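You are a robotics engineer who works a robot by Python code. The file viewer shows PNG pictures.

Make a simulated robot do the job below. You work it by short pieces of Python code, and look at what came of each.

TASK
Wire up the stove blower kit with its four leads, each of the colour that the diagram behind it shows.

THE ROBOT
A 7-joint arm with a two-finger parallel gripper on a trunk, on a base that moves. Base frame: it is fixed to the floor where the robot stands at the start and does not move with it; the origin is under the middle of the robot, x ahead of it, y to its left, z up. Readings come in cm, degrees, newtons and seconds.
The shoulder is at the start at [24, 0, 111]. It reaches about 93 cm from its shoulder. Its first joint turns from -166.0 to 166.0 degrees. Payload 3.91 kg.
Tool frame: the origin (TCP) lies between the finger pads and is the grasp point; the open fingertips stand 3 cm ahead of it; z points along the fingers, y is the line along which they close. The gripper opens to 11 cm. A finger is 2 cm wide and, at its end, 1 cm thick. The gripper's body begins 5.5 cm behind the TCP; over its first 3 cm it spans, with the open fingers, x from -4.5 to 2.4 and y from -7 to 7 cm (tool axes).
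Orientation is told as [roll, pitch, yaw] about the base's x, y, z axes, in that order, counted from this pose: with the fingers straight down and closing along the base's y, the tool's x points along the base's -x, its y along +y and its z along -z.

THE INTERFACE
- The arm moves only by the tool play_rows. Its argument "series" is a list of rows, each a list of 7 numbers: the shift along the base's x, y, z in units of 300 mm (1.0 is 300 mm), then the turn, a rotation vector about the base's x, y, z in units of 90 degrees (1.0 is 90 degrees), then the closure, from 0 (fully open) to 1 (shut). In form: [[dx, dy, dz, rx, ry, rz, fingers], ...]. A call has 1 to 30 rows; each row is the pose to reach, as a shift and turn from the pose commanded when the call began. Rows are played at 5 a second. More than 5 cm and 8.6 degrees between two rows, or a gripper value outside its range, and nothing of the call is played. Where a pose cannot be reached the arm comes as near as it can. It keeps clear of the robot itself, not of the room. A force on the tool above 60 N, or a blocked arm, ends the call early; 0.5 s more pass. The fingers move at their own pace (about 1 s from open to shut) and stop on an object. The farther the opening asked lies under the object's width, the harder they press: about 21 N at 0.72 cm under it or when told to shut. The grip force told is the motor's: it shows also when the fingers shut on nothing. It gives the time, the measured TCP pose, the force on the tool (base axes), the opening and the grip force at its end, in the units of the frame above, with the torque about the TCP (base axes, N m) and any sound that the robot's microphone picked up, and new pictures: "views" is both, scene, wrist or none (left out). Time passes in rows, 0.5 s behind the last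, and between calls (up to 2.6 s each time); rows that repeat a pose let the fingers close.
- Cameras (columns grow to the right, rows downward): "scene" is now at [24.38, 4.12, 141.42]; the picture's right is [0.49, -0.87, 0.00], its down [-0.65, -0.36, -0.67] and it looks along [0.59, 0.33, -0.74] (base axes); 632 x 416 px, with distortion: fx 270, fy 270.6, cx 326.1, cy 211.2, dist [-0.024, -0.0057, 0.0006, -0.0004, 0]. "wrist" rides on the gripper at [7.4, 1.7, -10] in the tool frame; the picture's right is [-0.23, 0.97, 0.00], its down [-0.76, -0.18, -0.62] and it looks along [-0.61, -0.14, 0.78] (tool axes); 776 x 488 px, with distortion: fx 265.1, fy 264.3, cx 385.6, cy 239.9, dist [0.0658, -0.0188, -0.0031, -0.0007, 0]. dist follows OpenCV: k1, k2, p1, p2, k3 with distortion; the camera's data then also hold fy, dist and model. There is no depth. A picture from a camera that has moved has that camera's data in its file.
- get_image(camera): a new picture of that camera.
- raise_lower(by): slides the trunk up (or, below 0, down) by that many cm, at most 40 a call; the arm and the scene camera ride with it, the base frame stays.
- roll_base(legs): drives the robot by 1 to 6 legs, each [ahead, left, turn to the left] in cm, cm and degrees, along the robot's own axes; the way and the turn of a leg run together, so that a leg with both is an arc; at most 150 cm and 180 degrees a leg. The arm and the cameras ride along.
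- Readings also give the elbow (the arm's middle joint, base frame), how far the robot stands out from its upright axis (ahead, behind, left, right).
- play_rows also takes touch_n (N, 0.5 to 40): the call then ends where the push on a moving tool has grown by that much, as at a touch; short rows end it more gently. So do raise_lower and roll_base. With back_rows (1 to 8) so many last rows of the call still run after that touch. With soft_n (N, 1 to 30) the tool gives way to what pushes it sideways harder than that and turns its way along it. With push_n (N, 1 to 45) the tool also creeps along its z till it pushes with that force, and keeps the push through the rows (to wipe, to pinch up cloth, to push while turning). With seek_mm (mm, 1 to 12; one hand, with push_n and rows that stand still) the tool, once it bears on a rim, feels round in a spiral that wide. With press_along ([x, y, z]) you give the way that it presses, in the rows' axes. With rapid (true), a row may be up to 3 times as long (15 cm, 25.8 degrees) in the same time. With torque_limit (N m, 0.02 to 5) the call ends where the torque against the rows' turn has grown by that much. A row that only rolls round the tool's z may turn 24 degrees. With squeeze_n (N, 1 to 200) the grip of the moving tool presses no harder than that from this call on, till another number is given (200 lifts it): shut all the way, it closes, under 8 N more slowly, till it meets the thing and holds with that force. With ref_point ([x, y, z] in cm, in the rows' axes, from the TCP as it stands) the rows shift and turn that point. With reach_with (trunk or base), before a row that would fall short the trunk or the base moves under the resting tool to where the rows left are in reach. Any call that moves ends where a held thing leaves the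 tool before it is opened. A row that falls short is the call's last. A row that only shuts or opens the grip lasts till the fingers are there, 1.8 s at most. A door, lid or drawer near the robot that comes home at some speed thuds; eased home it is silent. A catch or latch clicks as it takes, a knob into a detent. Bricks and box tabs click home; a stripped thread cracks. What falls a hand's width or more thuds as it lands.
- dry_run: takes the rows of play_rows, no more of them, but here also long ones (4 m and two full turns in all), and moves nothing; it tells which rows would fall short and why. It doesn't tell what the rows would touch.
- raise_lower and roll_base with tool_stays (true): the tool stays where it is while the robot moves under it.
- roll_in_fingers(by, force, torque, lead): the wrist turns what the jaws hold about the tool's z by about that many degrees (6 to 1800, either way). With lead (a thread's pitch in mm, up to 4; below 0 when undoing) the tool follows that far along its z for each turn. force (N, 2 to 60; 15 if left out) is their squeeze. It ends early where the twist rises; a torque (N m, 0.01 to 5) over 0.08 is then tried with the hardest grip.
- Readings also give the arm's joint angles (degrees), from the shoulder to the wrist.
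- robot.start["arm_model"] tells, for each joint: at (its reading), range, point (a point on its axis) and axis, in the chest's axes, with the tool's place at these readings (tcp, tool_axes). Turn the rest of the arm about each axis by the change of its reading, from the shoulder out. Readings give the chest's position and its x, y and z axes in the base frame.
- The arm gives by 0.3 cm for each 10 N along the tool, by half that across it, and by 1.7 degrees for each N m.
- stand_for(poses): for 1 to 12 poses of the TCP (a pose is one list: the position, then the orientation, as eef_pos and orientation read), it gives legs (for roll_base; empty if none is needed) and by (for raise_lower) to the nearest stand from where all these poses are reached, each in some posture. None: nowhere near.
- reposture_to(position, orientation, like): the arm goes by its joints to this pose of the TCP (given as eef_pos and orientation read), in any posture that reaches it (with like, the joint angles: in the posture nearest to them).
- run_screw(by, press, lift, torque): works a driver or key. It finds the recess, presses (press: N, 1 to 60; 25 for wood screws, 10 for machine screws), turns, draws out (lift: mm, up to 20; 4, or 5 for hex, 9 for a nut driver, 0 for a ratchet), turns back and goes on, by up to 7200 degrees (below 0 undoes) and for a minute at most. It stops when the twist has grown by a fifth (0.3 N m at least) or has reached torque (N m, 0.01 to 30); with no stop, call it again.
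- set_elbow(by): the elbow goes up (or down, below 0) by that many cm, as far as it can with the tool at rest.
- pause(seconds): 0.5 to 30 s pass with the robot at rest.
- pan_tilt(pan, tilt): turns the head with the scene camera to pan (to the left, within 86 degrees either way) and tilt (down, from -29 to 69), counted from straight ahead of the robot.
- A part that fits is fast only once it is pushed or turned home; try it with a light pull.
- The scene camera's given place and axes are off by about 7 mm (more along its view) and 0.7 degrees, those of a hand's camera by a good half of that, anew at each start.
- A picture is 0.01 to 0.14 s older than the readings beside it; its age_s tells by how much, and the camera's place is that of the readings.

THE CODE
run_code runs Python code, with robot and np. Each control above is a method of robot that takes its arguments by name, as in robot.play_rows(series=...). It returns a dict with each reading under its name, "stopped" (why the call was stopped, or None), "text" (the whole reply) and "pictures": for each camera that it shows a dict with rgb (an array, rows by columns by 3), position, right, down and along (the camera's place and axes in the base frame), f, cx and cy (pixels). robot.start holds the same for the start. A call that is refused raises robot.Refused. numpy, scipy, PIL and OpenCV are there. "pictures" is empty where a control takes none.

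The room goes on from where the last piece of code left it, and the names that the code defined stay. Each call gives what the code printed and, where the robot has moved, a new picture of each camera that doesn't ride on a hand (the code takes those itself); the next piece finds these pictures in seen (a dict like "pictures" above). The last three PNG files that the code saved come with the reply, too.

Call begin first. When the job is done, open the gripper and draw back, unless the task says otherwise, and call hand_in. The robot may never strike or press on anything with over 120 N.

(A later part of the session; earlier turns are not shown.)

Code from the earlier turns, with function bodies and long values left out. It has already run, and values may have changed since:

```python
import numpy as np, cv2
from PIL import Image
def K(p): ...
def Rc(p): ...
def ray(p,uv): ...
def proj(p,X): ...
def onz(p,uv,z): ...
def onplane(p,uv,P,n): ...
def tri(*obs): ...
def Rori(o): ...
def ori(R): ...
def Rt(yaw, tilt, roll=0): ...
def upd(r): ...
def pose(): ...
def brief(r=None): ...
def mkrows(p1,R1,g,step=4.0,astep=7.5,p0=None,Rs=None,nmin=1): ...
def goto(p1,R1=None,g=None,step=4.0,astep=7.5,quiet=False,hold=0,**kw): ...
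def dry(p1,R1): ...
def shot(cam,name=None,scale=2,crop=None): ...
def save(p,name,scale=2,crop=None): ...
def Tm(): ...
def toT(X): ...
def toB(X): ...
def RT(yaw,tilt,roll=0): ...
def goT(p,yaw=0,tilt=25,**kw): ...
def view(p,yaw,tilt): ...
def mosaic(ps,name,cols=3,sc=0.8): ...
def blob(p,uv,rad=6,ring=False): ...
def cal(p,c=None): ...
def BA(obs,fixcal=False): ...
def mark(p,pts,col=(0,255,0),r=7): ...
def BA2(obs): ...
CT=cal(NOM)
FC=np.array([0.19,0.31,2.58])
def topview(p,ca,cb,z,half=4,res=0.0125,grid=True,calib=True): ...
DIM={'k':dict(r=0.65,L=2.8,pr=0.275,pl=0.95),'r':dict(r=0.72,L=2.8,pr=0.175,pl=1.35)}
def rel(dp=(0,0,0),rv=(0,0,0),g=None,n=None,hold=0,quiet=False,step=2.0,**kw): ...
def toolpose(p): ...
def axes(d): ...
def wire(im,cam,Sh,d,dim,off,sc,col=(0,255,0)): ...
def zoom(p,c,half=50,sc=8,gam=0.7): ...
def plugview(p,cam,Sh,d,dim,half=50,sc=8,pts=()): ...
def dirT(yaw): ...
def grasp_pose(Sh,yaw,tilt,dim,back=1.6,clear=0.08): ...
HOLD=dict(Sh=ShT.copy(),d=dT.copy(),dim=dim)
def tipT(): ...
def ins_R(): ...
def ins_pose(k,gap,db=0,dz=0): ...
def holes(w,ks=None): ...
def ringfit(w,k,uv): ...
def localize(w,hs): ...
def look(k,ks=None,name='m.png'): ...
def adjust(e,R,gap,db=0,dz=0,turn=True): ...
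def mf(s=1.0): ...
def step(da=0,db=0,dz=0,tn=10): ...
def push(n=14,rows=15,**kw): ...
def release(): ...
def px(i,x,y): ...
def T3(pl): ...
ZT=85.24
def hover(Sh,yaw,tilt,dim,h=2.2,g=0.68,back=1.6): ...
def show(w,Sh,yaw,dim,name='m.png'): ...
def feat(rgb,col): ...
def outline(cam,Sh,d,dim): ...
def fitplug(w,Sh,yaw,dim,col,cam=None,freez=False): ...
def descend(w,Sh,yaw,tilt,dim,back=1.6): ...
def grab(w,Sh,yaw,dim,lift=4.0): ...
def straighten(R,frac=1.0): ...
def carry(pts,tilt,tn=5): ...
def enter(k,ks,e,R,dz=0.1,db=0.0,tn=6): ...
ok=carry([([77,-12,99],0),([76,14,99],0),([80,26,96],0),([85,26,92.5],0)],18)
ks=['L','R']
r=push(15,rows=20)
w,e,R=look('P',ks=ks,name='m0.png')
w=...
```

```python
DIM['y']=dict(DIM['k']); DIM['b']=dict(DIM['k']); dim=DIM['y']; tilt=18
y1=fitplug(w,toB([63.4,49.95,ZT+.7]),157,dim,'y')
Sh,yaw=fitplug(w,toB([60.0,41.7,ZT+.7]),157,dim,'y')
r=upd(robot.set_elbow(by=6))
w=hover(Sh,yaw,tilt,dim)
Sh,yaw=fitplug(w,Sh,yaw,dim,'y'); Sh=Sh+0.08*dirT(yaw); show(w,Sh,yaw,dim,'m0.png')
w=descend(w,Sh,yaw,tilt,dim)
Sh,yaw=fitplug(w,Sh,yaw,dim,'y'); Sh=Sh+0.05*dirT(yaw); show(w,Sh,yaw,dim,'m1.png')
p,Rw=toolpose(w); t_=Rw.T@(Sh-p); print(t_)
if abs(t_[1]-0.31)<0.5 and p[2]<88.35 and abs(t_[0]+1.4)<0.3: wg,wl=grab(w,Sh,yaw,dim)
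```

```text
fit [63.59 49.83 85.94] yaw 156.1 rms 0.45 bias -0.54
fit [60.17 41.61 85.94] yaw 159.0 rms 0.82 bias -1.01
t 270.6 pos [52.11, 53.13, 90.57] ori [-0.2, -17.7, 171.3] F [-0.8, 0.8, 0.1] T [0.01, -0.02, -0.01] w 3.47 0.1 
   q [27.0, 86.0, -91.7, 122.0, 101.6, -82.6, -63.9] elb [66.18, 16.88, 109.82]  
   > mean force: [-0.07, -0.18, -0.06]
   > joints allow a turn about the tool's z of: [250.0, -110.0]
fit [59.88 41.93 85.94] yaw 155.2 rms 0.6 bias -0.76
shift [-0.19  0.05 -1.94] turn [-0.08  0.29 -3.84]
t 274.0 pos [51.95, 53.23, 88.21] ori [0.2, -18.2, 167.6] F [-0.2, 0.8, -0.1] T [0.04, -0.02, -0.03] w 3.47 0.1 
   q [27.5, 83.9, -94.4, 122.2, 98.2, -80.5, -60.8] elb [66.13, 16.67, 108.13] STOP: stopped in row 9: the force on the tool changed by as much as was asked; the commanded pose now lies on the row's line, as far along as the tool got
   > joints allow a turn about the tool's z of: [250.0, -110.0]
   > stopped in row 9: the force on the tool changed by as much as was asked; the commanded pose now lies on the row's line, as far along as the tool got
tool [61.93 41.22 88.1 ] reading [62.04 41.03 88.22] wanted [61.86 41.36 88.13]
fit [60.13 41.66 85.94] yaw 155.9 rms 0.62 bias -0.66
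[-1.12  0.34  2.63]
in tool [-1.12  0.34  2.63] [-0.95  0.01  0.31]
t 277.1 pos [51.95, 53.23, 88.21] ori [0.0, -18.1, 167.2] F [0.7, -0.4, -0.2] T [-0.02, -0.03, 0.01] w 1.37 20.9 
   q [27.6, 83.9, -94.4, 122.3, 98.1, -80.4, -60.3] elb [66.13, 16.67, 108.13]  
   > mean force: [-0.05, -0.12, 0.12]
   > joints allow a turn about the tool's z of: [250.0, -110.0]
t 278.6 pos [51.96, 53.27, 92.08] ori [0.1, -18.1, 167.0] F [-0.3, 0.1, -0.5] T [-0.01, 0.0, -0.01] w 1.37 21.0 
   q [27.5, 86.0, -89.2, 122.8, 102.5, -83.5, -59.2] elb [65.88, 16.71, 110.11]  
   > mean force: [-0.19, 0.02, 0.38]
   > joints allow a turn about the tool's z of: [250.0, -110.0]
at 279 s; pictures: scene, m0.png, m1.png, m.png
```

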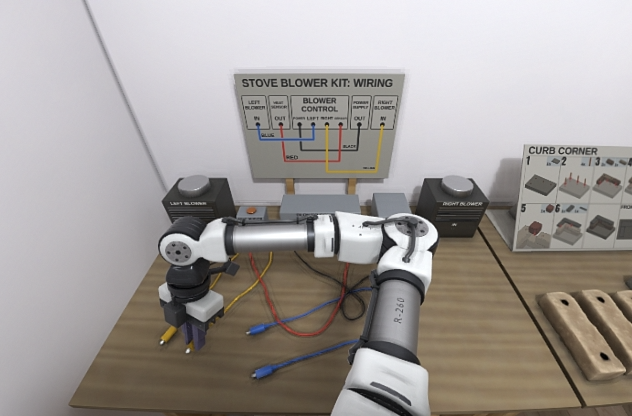

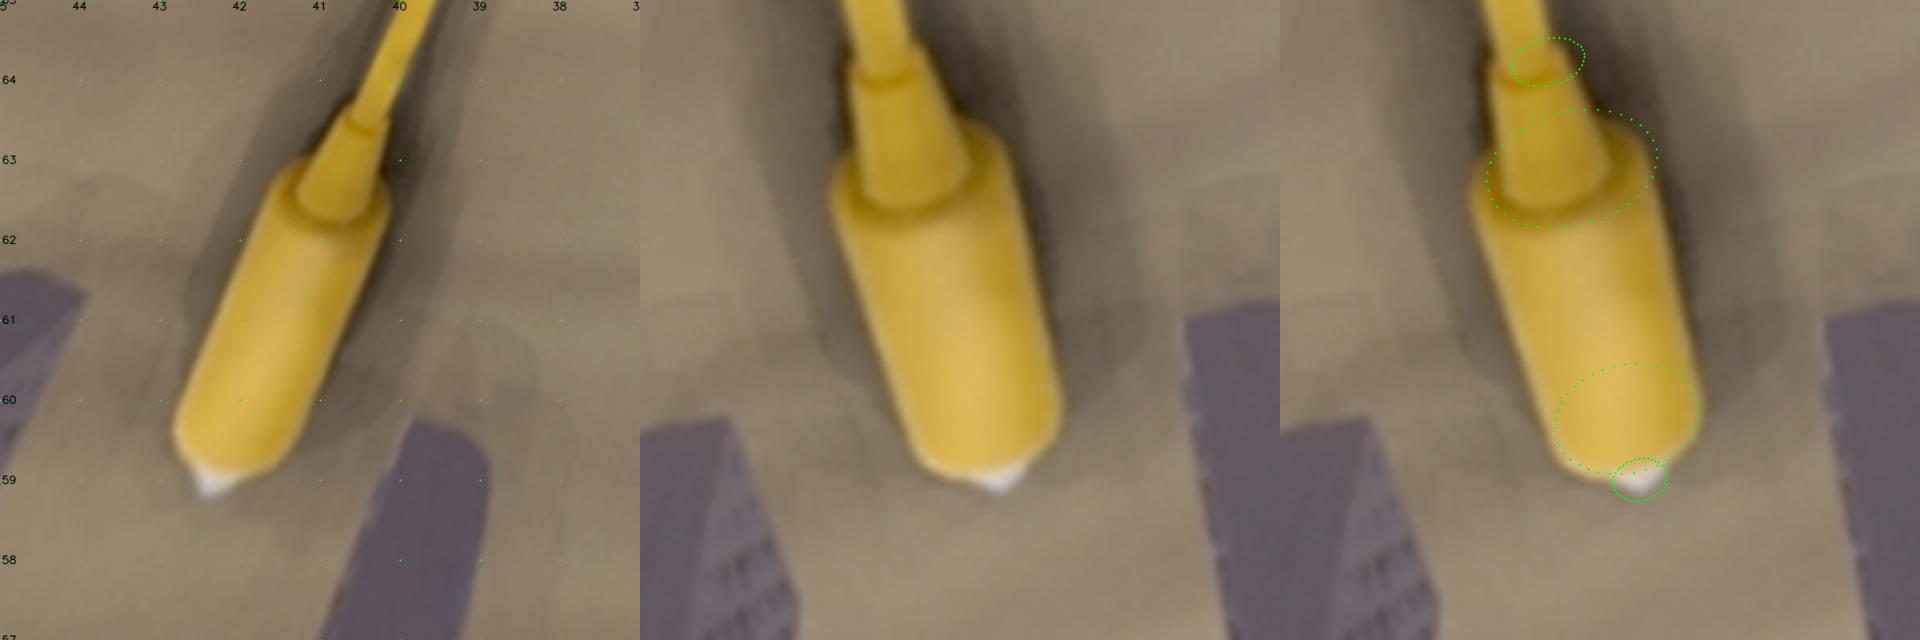

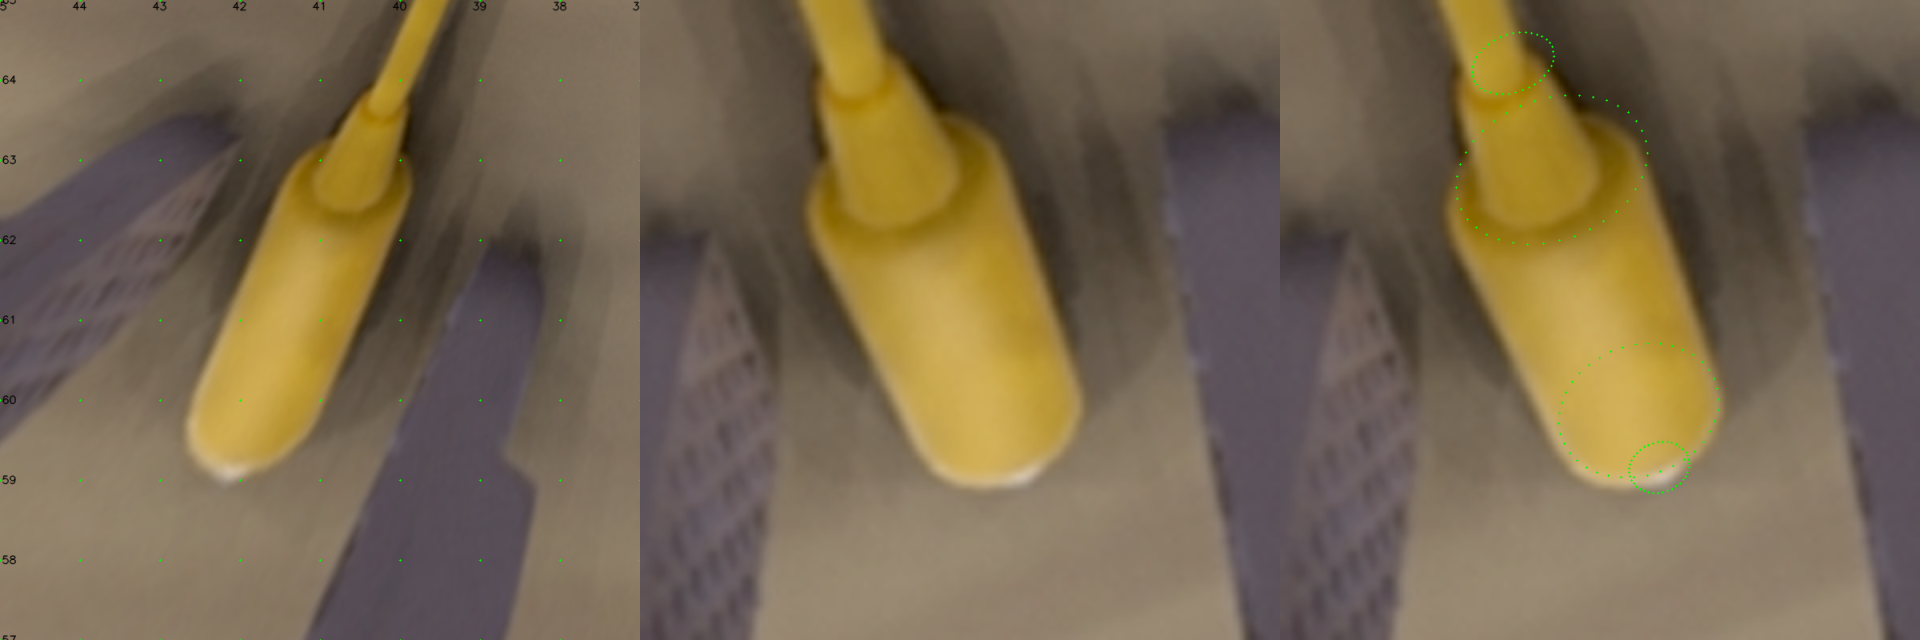

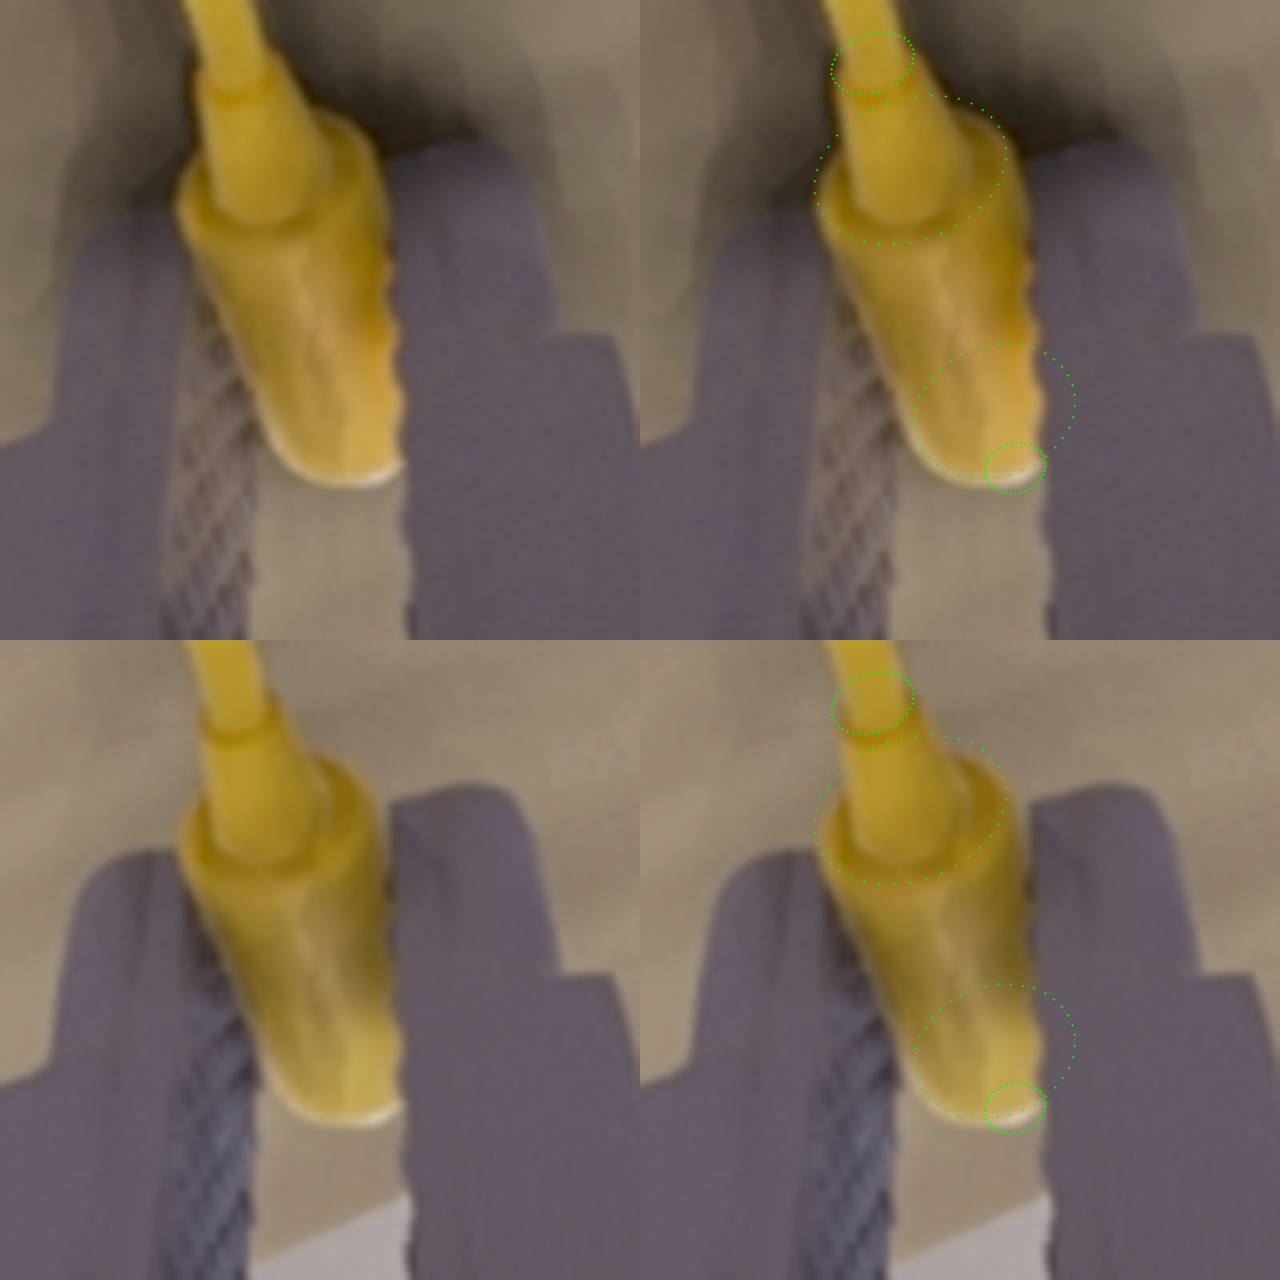

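```python
def fixhold(da=0.0,h=2.30):
    S=HOLD['Sh']+da*HOLD['d']; d=HOLD['d']; n=np.array([d[2],0,-d[0]]); o=CT['position']; v=S-o
    S=o+v*(h-o@n)/(v@n); print('hold',S); S[1]=FC[1]; HOLD['Sh']=S
fixhold(0.15)
mosaic(list(plugview(wl,CT,HOLD['Sh'],HOLD['d'],dim)),'m0.png',2,0.8)
ok=carry([([58,42,97],156),([58,40,106],156)],18)
sc=shot('scene','s.png',2)
```

```text
hold [-1.4   0.28  2.87]
at 286 s; pictures: scene, m0.png, s.png
```

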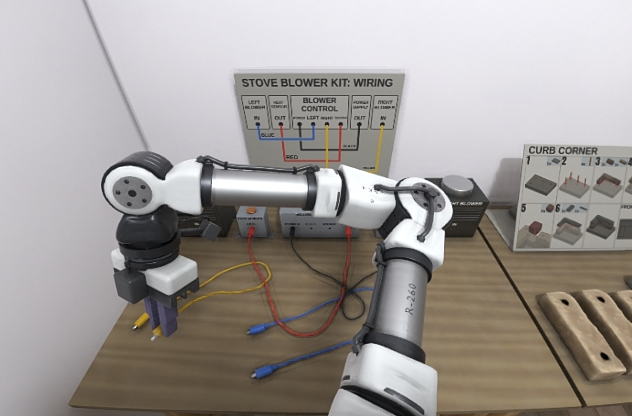

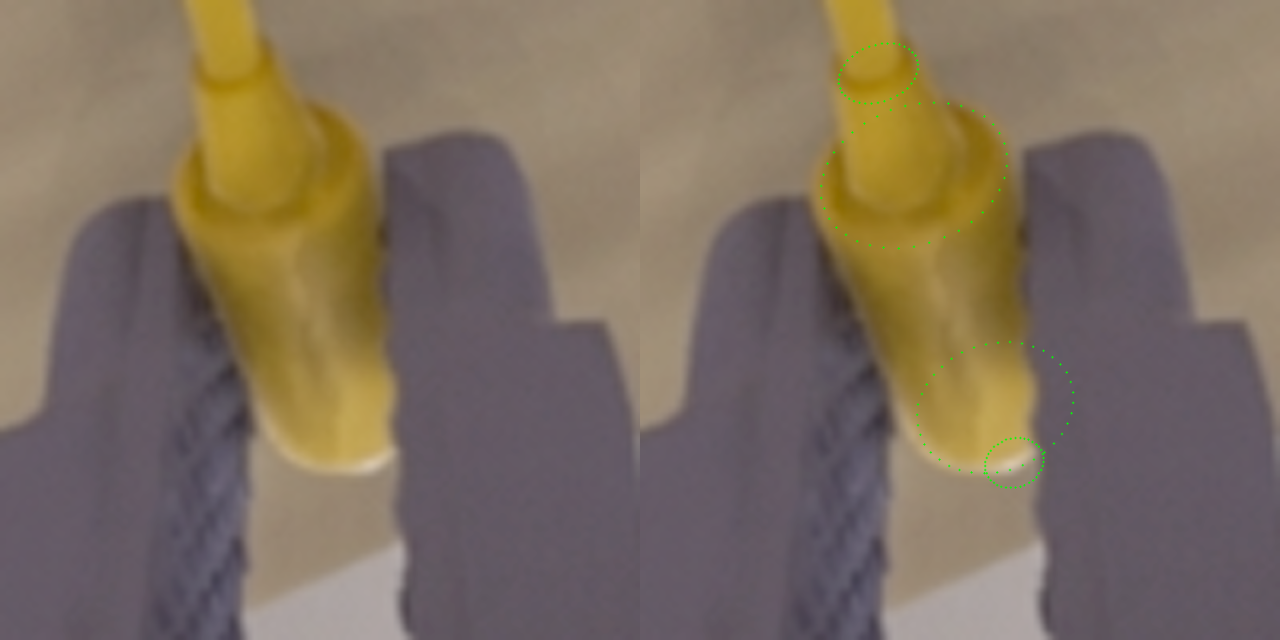

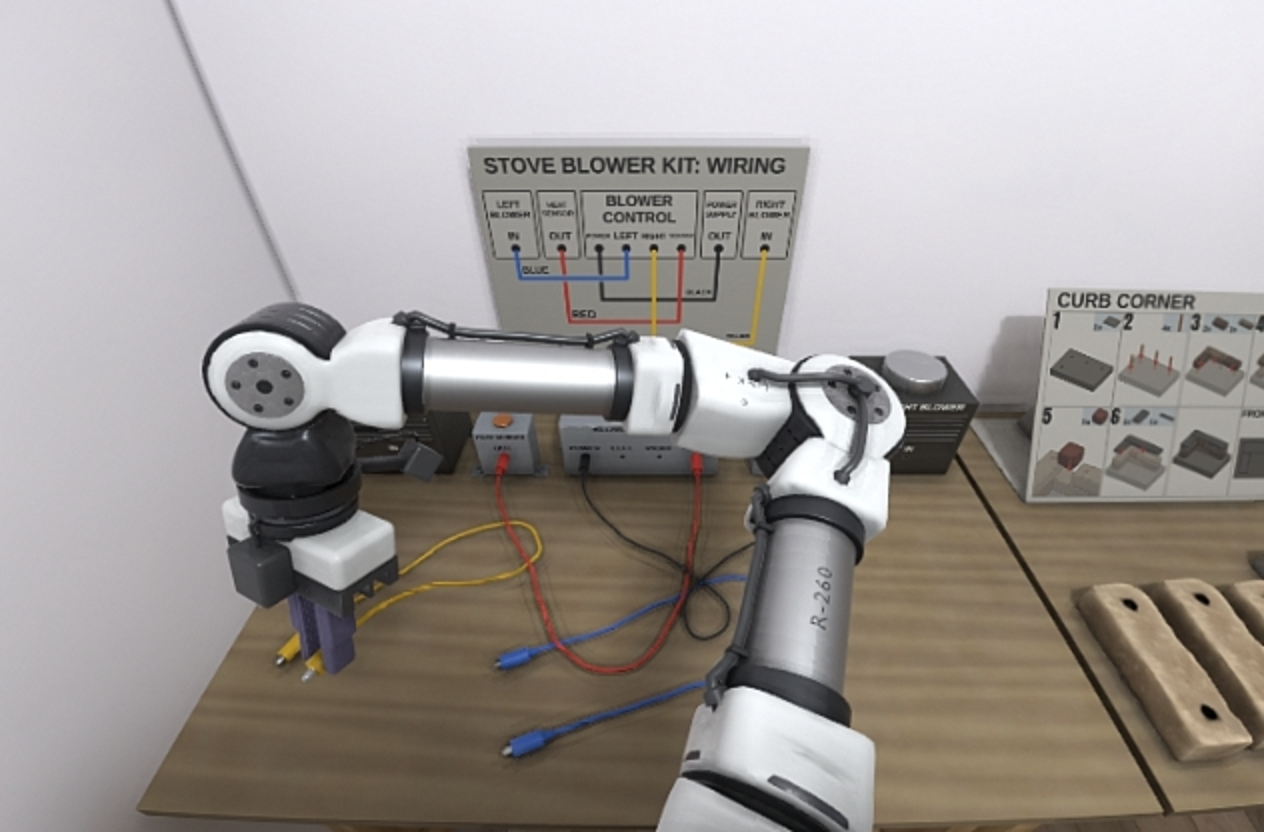

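```python
ok=carry([([50,45,112],156)],18)
brief(); sc=shot('scene','s.png',2); w=shot('wrist','w.png',1)
```

```text
t 291.4 pos [39.21, 54.92, 112.1] ori [0.1, -18.0, 168.0] F [-0.1, -1.2, -0.6] T [-0.01, -0.05, -0.01] w 1.37 20.6 
   q [14.6, 104.3, -64.6, 124.3, 127.9, -87.7, -38.2] elb [65.04, 24.29, 122.87]  
   > joints allow a turn about the tool's z of: [220.0, -150.0]
at 291 s; pictures: scene, s.png, w.png
```

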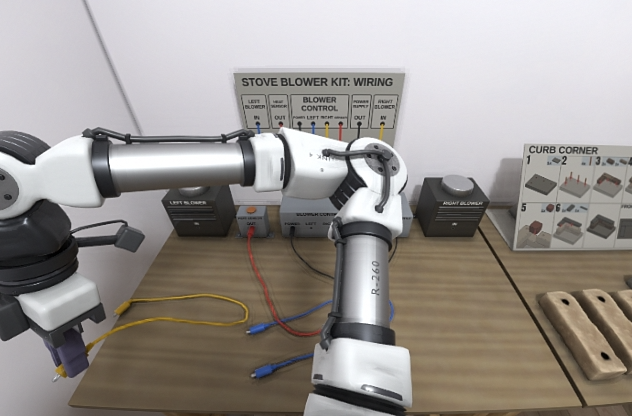

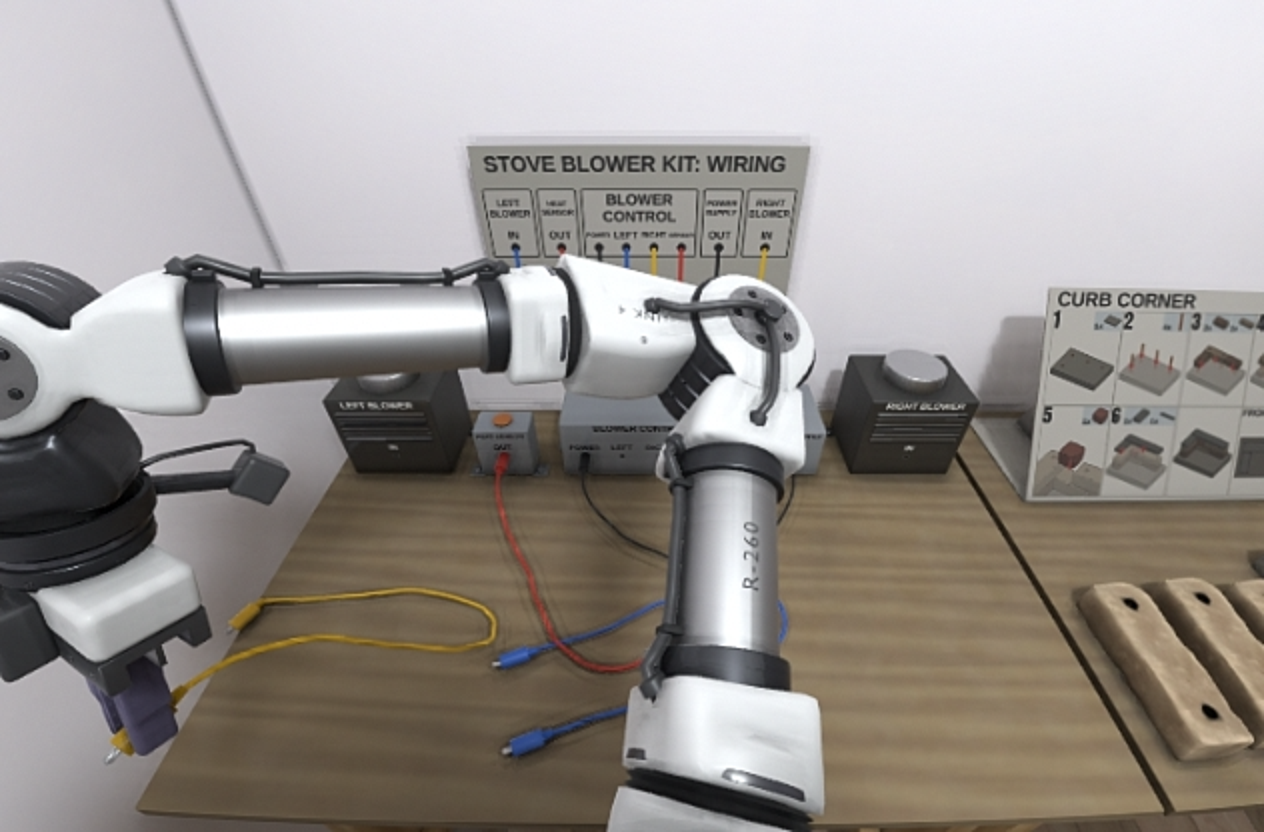

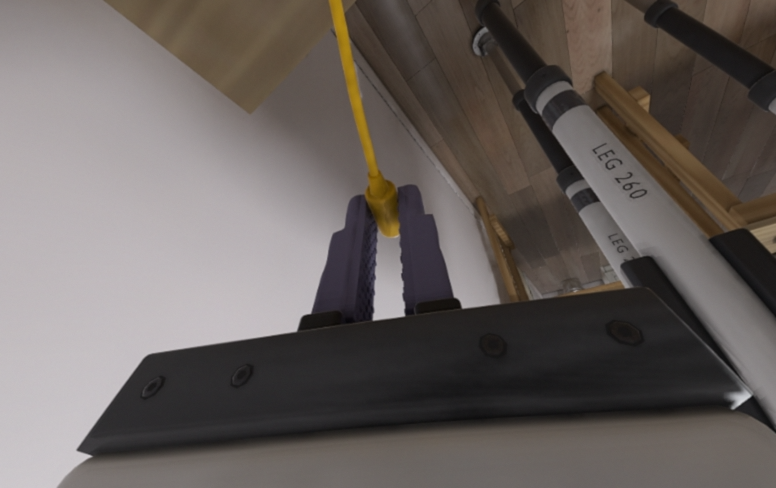

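```python
print('y1',toT(onz(sc,(245/2,615/2),85.9)),toT(onz(sc,(228/2,630/2),85.9)),'edge',toT(onz(sc,(240/2,632/2),85.24)),toT(onz(sc,(275/2,578/2),85.24)),toT(onz(sc,(137/2,808/2),85.24)))
save(sc,'s0.png',8,(80,270,200,350))
ok=carry([([60,33,111],156)],18)
sc=shot('scene','s.png',2)
```

```text
y1 [69.42 64.14 85.9 ] [67.45 65.05 85.9 ] edge [67.61 64.02 85.24] [75.03 63.83 85.24] [49.54 63.74 85.24]
at 299 s; pictures: scene, s0.png, s.png
```

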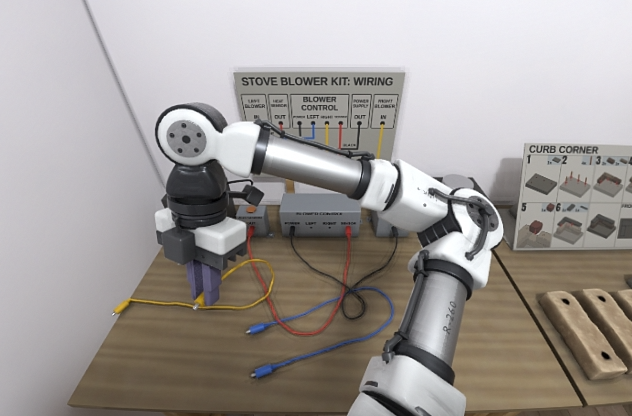

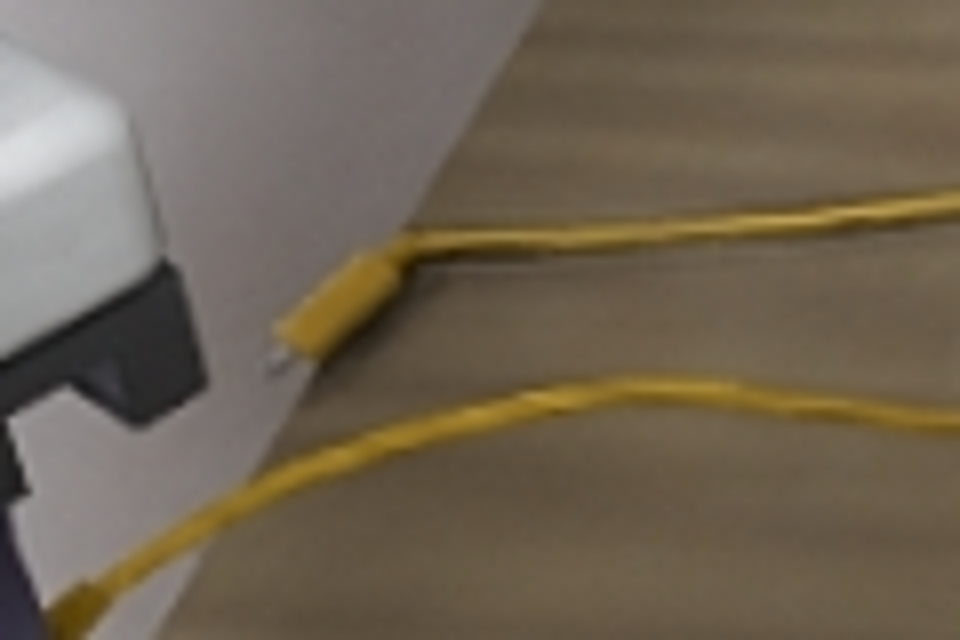

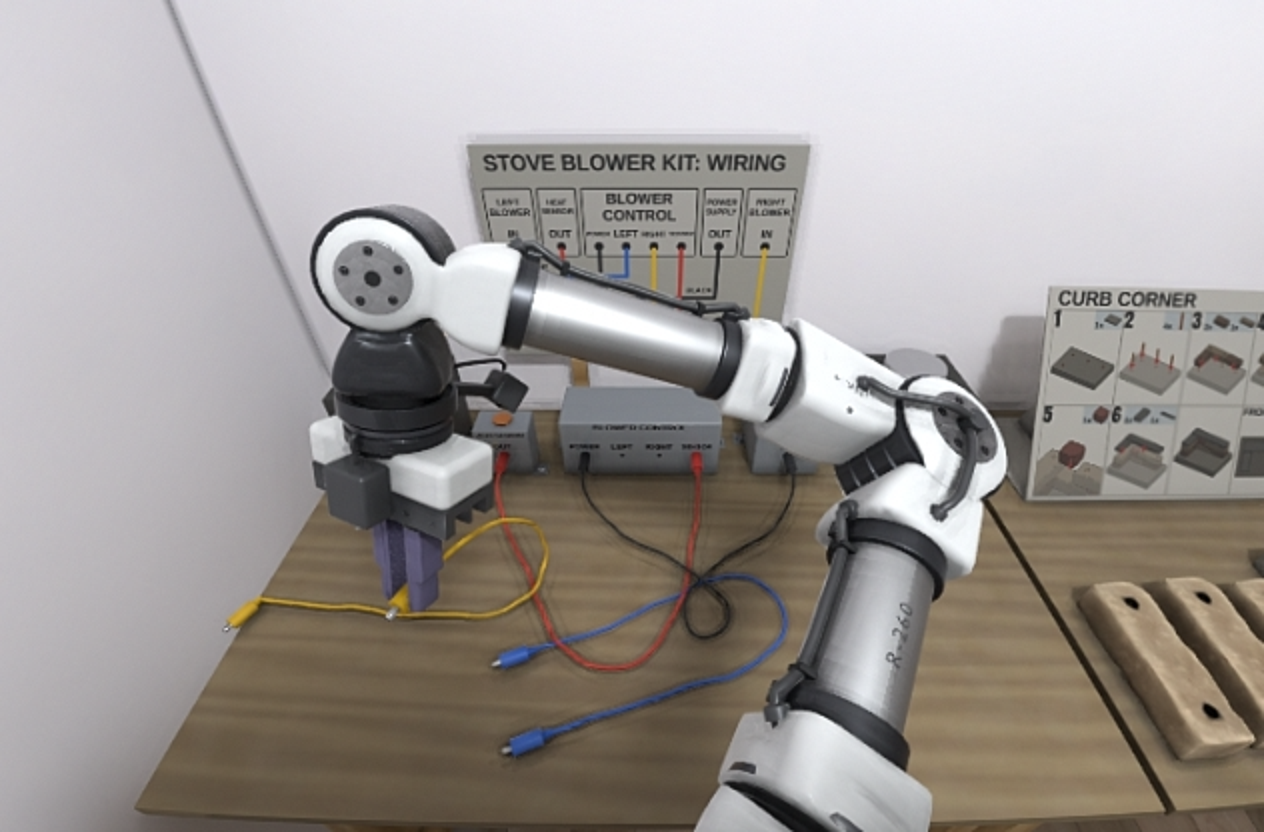

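```python
dry(toB([68,3,111]),RT(130,18))
ok=carry([([66,15,111],150)],18); brief()
sc=shot('scene','s0.png',2)
```

```text
every row is in reach
t 306.4 pos [61.42, 28.72, 111.18] ori [-0.3, -18.0, 162.2] F [-0.5, 0.0, -0.3] T [0.01, -0.03, -0.03] w 1.36 21.2 
   q [69.1, 102.1, -66.7, 121.2, 131.4, -102.4, -87.6] elb [52.83, -4.7, 121.46]  
   > joints allow a turn about the tool's z of: [50.0, -90.0]
at 307 s; pictures: scene, s0.png
```

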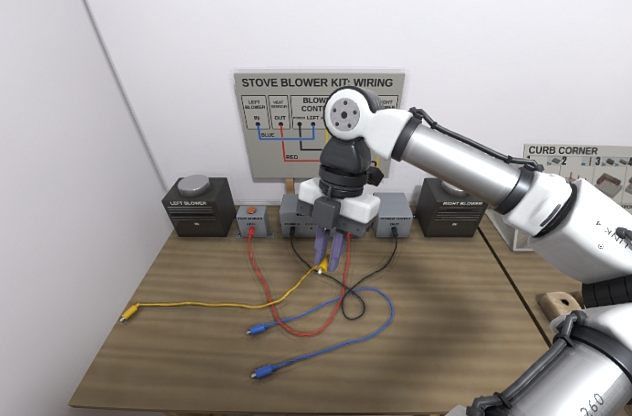

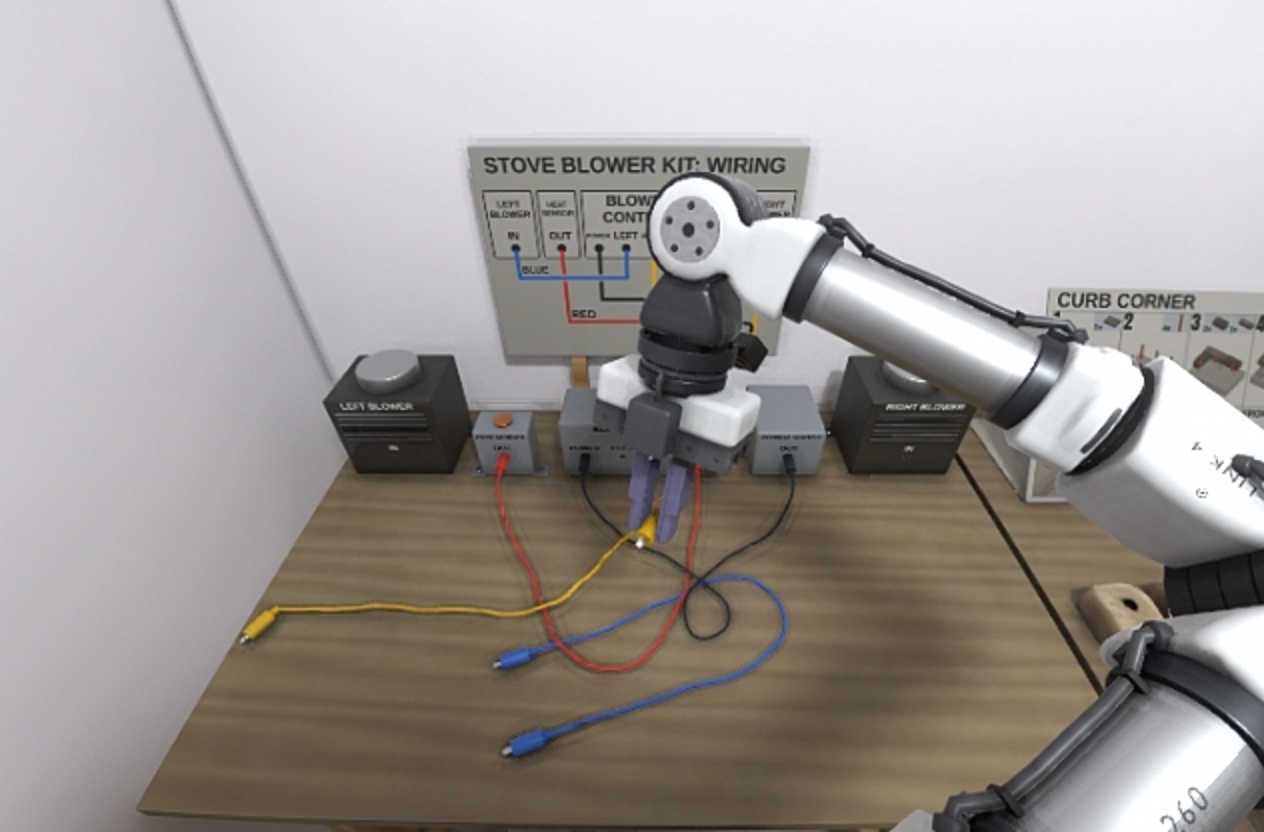

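```python
dry(toB([69,-1,107]),RT(150,10))
ok=carry([([69,-1,107],150)],10); brief()
sc=shot('scene','s0.png',2)
if ok:
    ok=carry([([72,5,104],75),([76,10,102],0)],10); brief()
    sc=shot('scene','s.png',2)
```

```text
every row is in reach
t 313.9 pos [67.51, 13.66, 106.84] ori [0.0, -9.9, 162.6] F [0.1, -0.2, 0.0] T [0.0, 0.01, 0.02] w 1.36 21.5 
   q [87.3, 104.8, -76.2, 116.2, 118.3, -99.9, -116.3] elb [43.46, -10.13, 122.56]  
   > joints allow a turn about the tool's z of: [40.0, -60.0]
t 321.0 pos [72.16, 26.03, 102.33] ori [0.1, -10.2, 12.5] F [-0.8, 0.3, -0.1] T [0.0, 0.01, 0.04] w 1.37 21.2 
   q [73.9, 108.4, -83.0, 124.9, 100.9, -78.9, 53.2] elb [49.95, -5.73, 124.26]  
   > joints allow a turn about the tool's z of: [100.0, -220.0]
at 321 s; pictures: scene, s0.png, s.png
```

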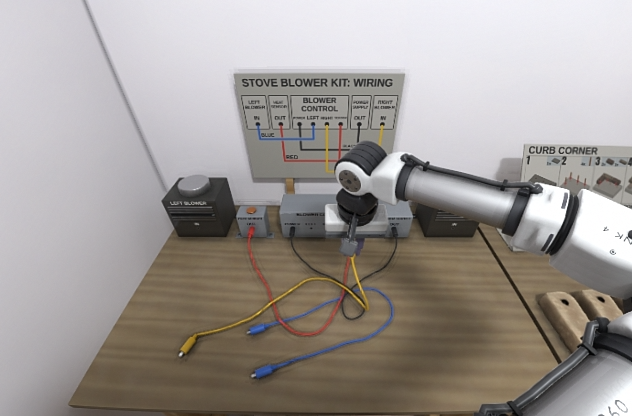

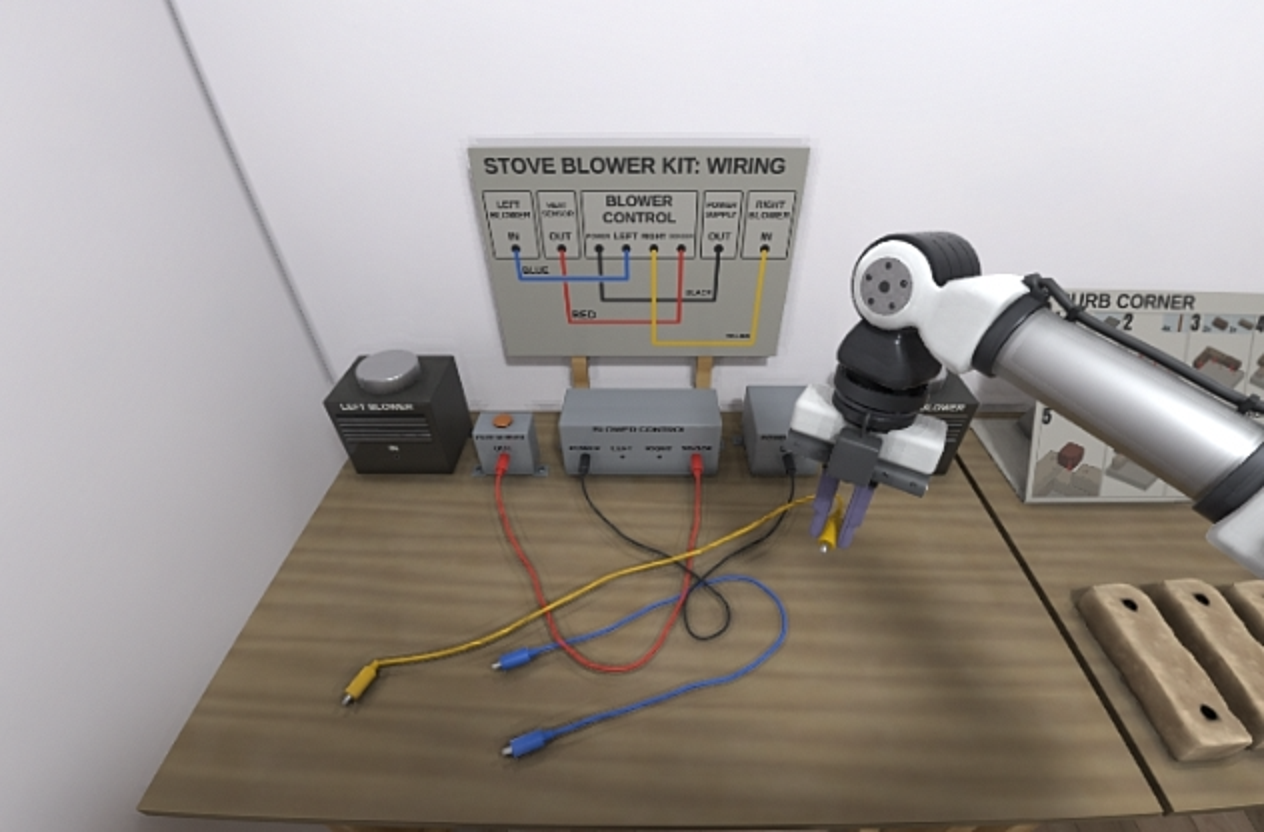

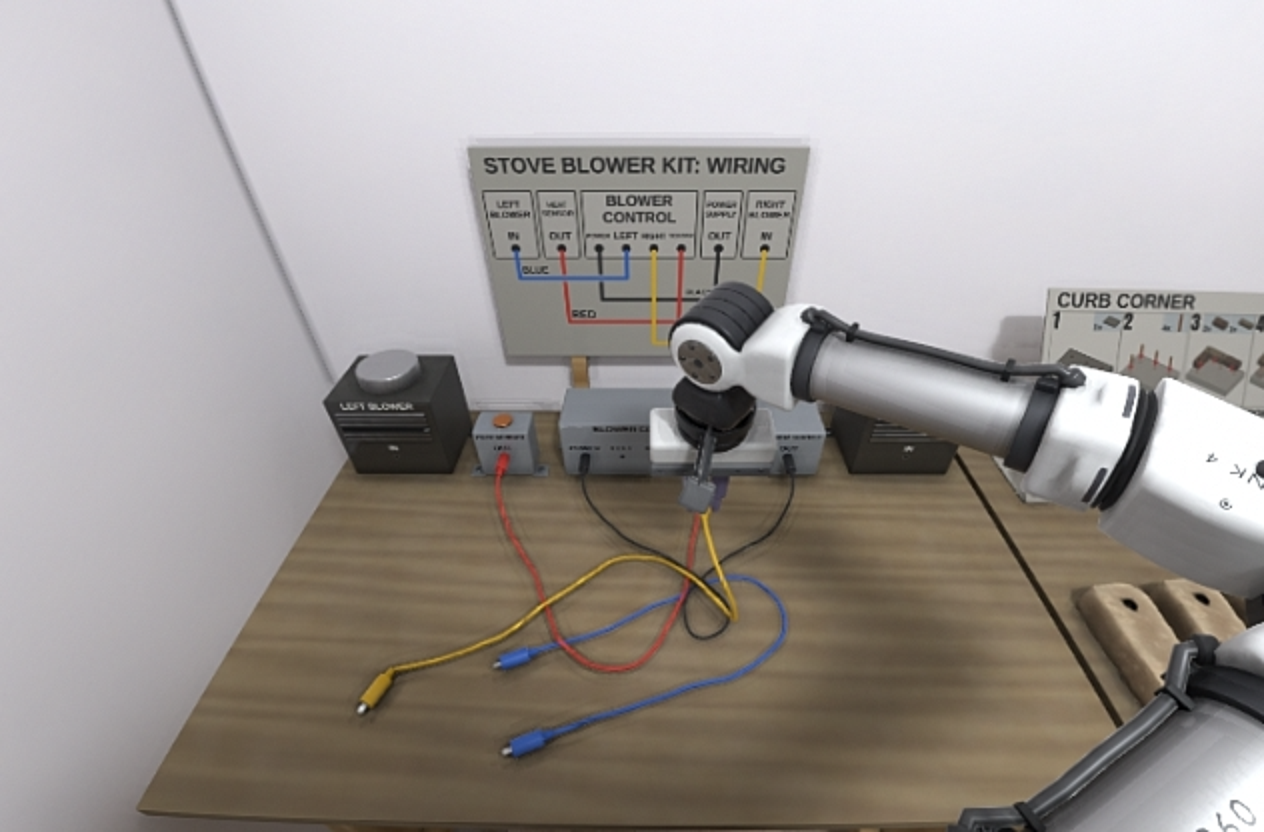

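```python
ok=carry([([84,15,96],0)],18)
ks=['L','R']
if ok:
    P,R=ins_pose('R',3.0,0.7,-0.3)
    goto(P,R,step=1.0,astep=4,hold=3,touch_n=5)
    w,e,R=look('R',ks=ks,name='m0.png')
    adjust(e,R,1.2,0.55,-0.2)
    w,e,R=look('R',ks=ks)
```

```text
t 329.6 pos [83.35, 33.67, 91.19] ori [0.0, -17.9, 12.3] F [0.0, 0.5, 0.1] T [-0.01, -0.04, -0.01] w 1.37 20.8 
   q [53.9, 98.7, -99.2, 108.2, 80.2, -68.6, 58.3] elb [59.96, 1.39, 117.42]  
   > mean force: [-0.34, -0.08, -0.15]
   > joints allow a turn about the tool's z of: [140.0, -230.0]
holes ['L'] corr [ 0.03 -0.07 -0.01  0.01  0.01 -0.01] res [ 0.01 -0.03]
tip-socket (a,b,z) [-3.12  0.77 -0.27] plug yaw,pitch [ 0.17 -0.15]
holes ['L', 'R'] corr [ 0.07 -0.04  0.03  0.01  0.01 -0.01] res [-0.05 -0.07  0.08  0.06]
tip-socket (a,b,z) [-1.26  0.5  -0.24] plug yaw,pitch [ 0.07 -0.19]
at 331 s; pictures: scene, m0.png, m.png
```

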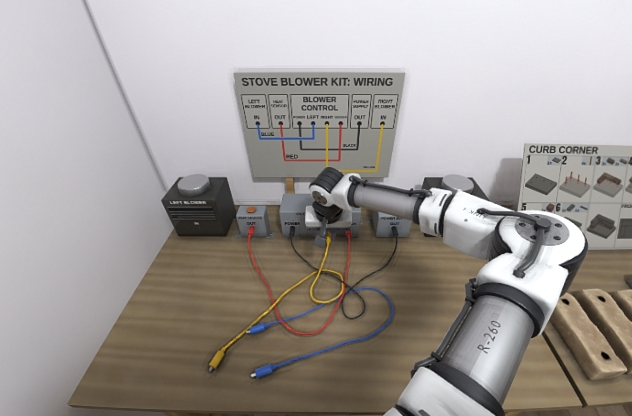

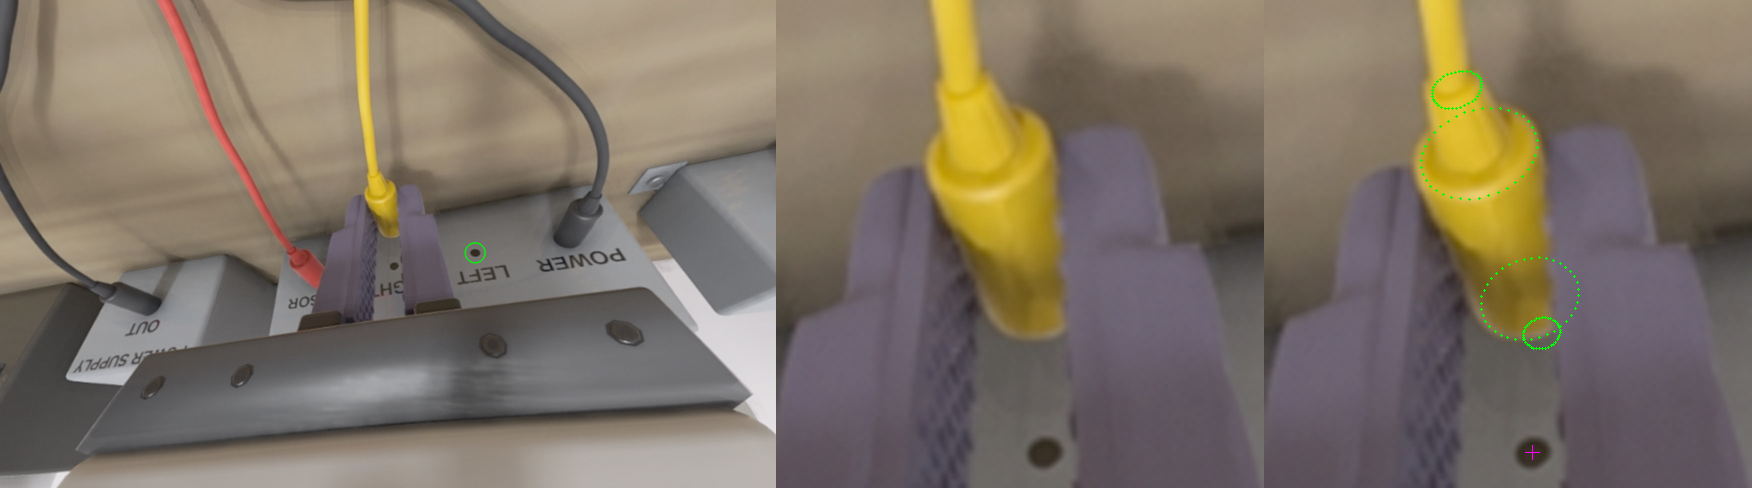

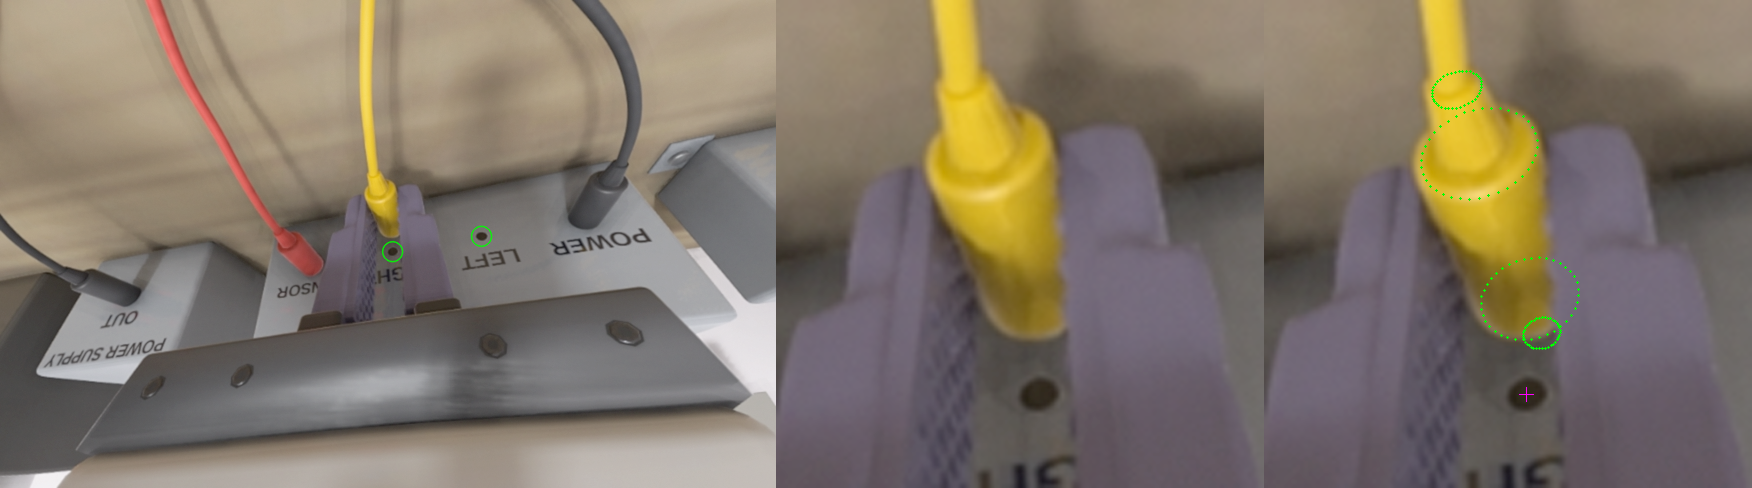

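```python
ks=['L']
w,e,R=enter('R',ks,e,R,dz=0.04,db=0.03)
if e[0]>0.25:
    r=push(15,rows=20); w,e,R=look('R',ks=ks,name='m1.png')
```

```text
holes ['L'] corr [ 0.04  0.   -0.02 -0.    0.01  0.  ] res [0.01 0.  ]
tip-socket (a,b,z) [-0.44  0.05 -0.03] plug yaw,pitch [ 0.16 -0.17]
t 335.8 pos [87.09, 33.77, 91.48] ori [0.2, -17.5, 12.4] F [0.0, 1.4, -0.7] T [0.07, -0.07, 0.03] w 1.37 21.5 
   q [51.0, 98.5, -99.0, 100.1, 83.0, -68.4, 52.4] elb [60.52, 3.19, 117.28] STOP: stopped in row 15: the force on the tool changed by as much as was asked; the commanded pose now lies on the row's line, as far along as the tool got
   > joints allow a turn about the tool's z of: [120.0, -220.0]
   > stopped in row 15: the force on the tool changed by as much as was asked; the commanded pose now lies on the row's line, as far along as the tool got
[ 0.47  1.7  -0.26]
holes ['L'] corr [-0.05 -0.07  0.01  0.01 -0.01 -0.01] res [-0.02 -0.02]
tip-socket (a,b,z) [0.47 0.01 0.02] plug yaw,pitch [-0.02 -0.  ]
t 340.6 pos [87.64, 33.8, 91.46] ori [-0.3, -17.3, 12.2] F [-12.6, -1.8, 1.7] T [0.0, 0.25, -0.03] w 1.37 20.9 
   q [49.9, 98.1, -99.0, 98.3, 83.0, -69.1, 51.9] elb [61.44, 3.33, 116.66]  
   > mean force: [-12.31, -1.35, 0.75]
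   > joints allow a turn about the tool's z of: [120.0, -220.0]
   > heard: snap
F [-12.32   1.29   0.75] pos [92.81 14.48 91.46]
holes ['L'] corr [-0.12 -0.08  0.04  0.01 -0.02 -0.01] res [-0.04 -0.03]
tip-socket (a,b,z) [ 1.19  0.06 -0.07] plug yaw,pitch [-0.02 -0.72]
at 341 s; pictures: scene, m0.png, m.png, m1.png
```

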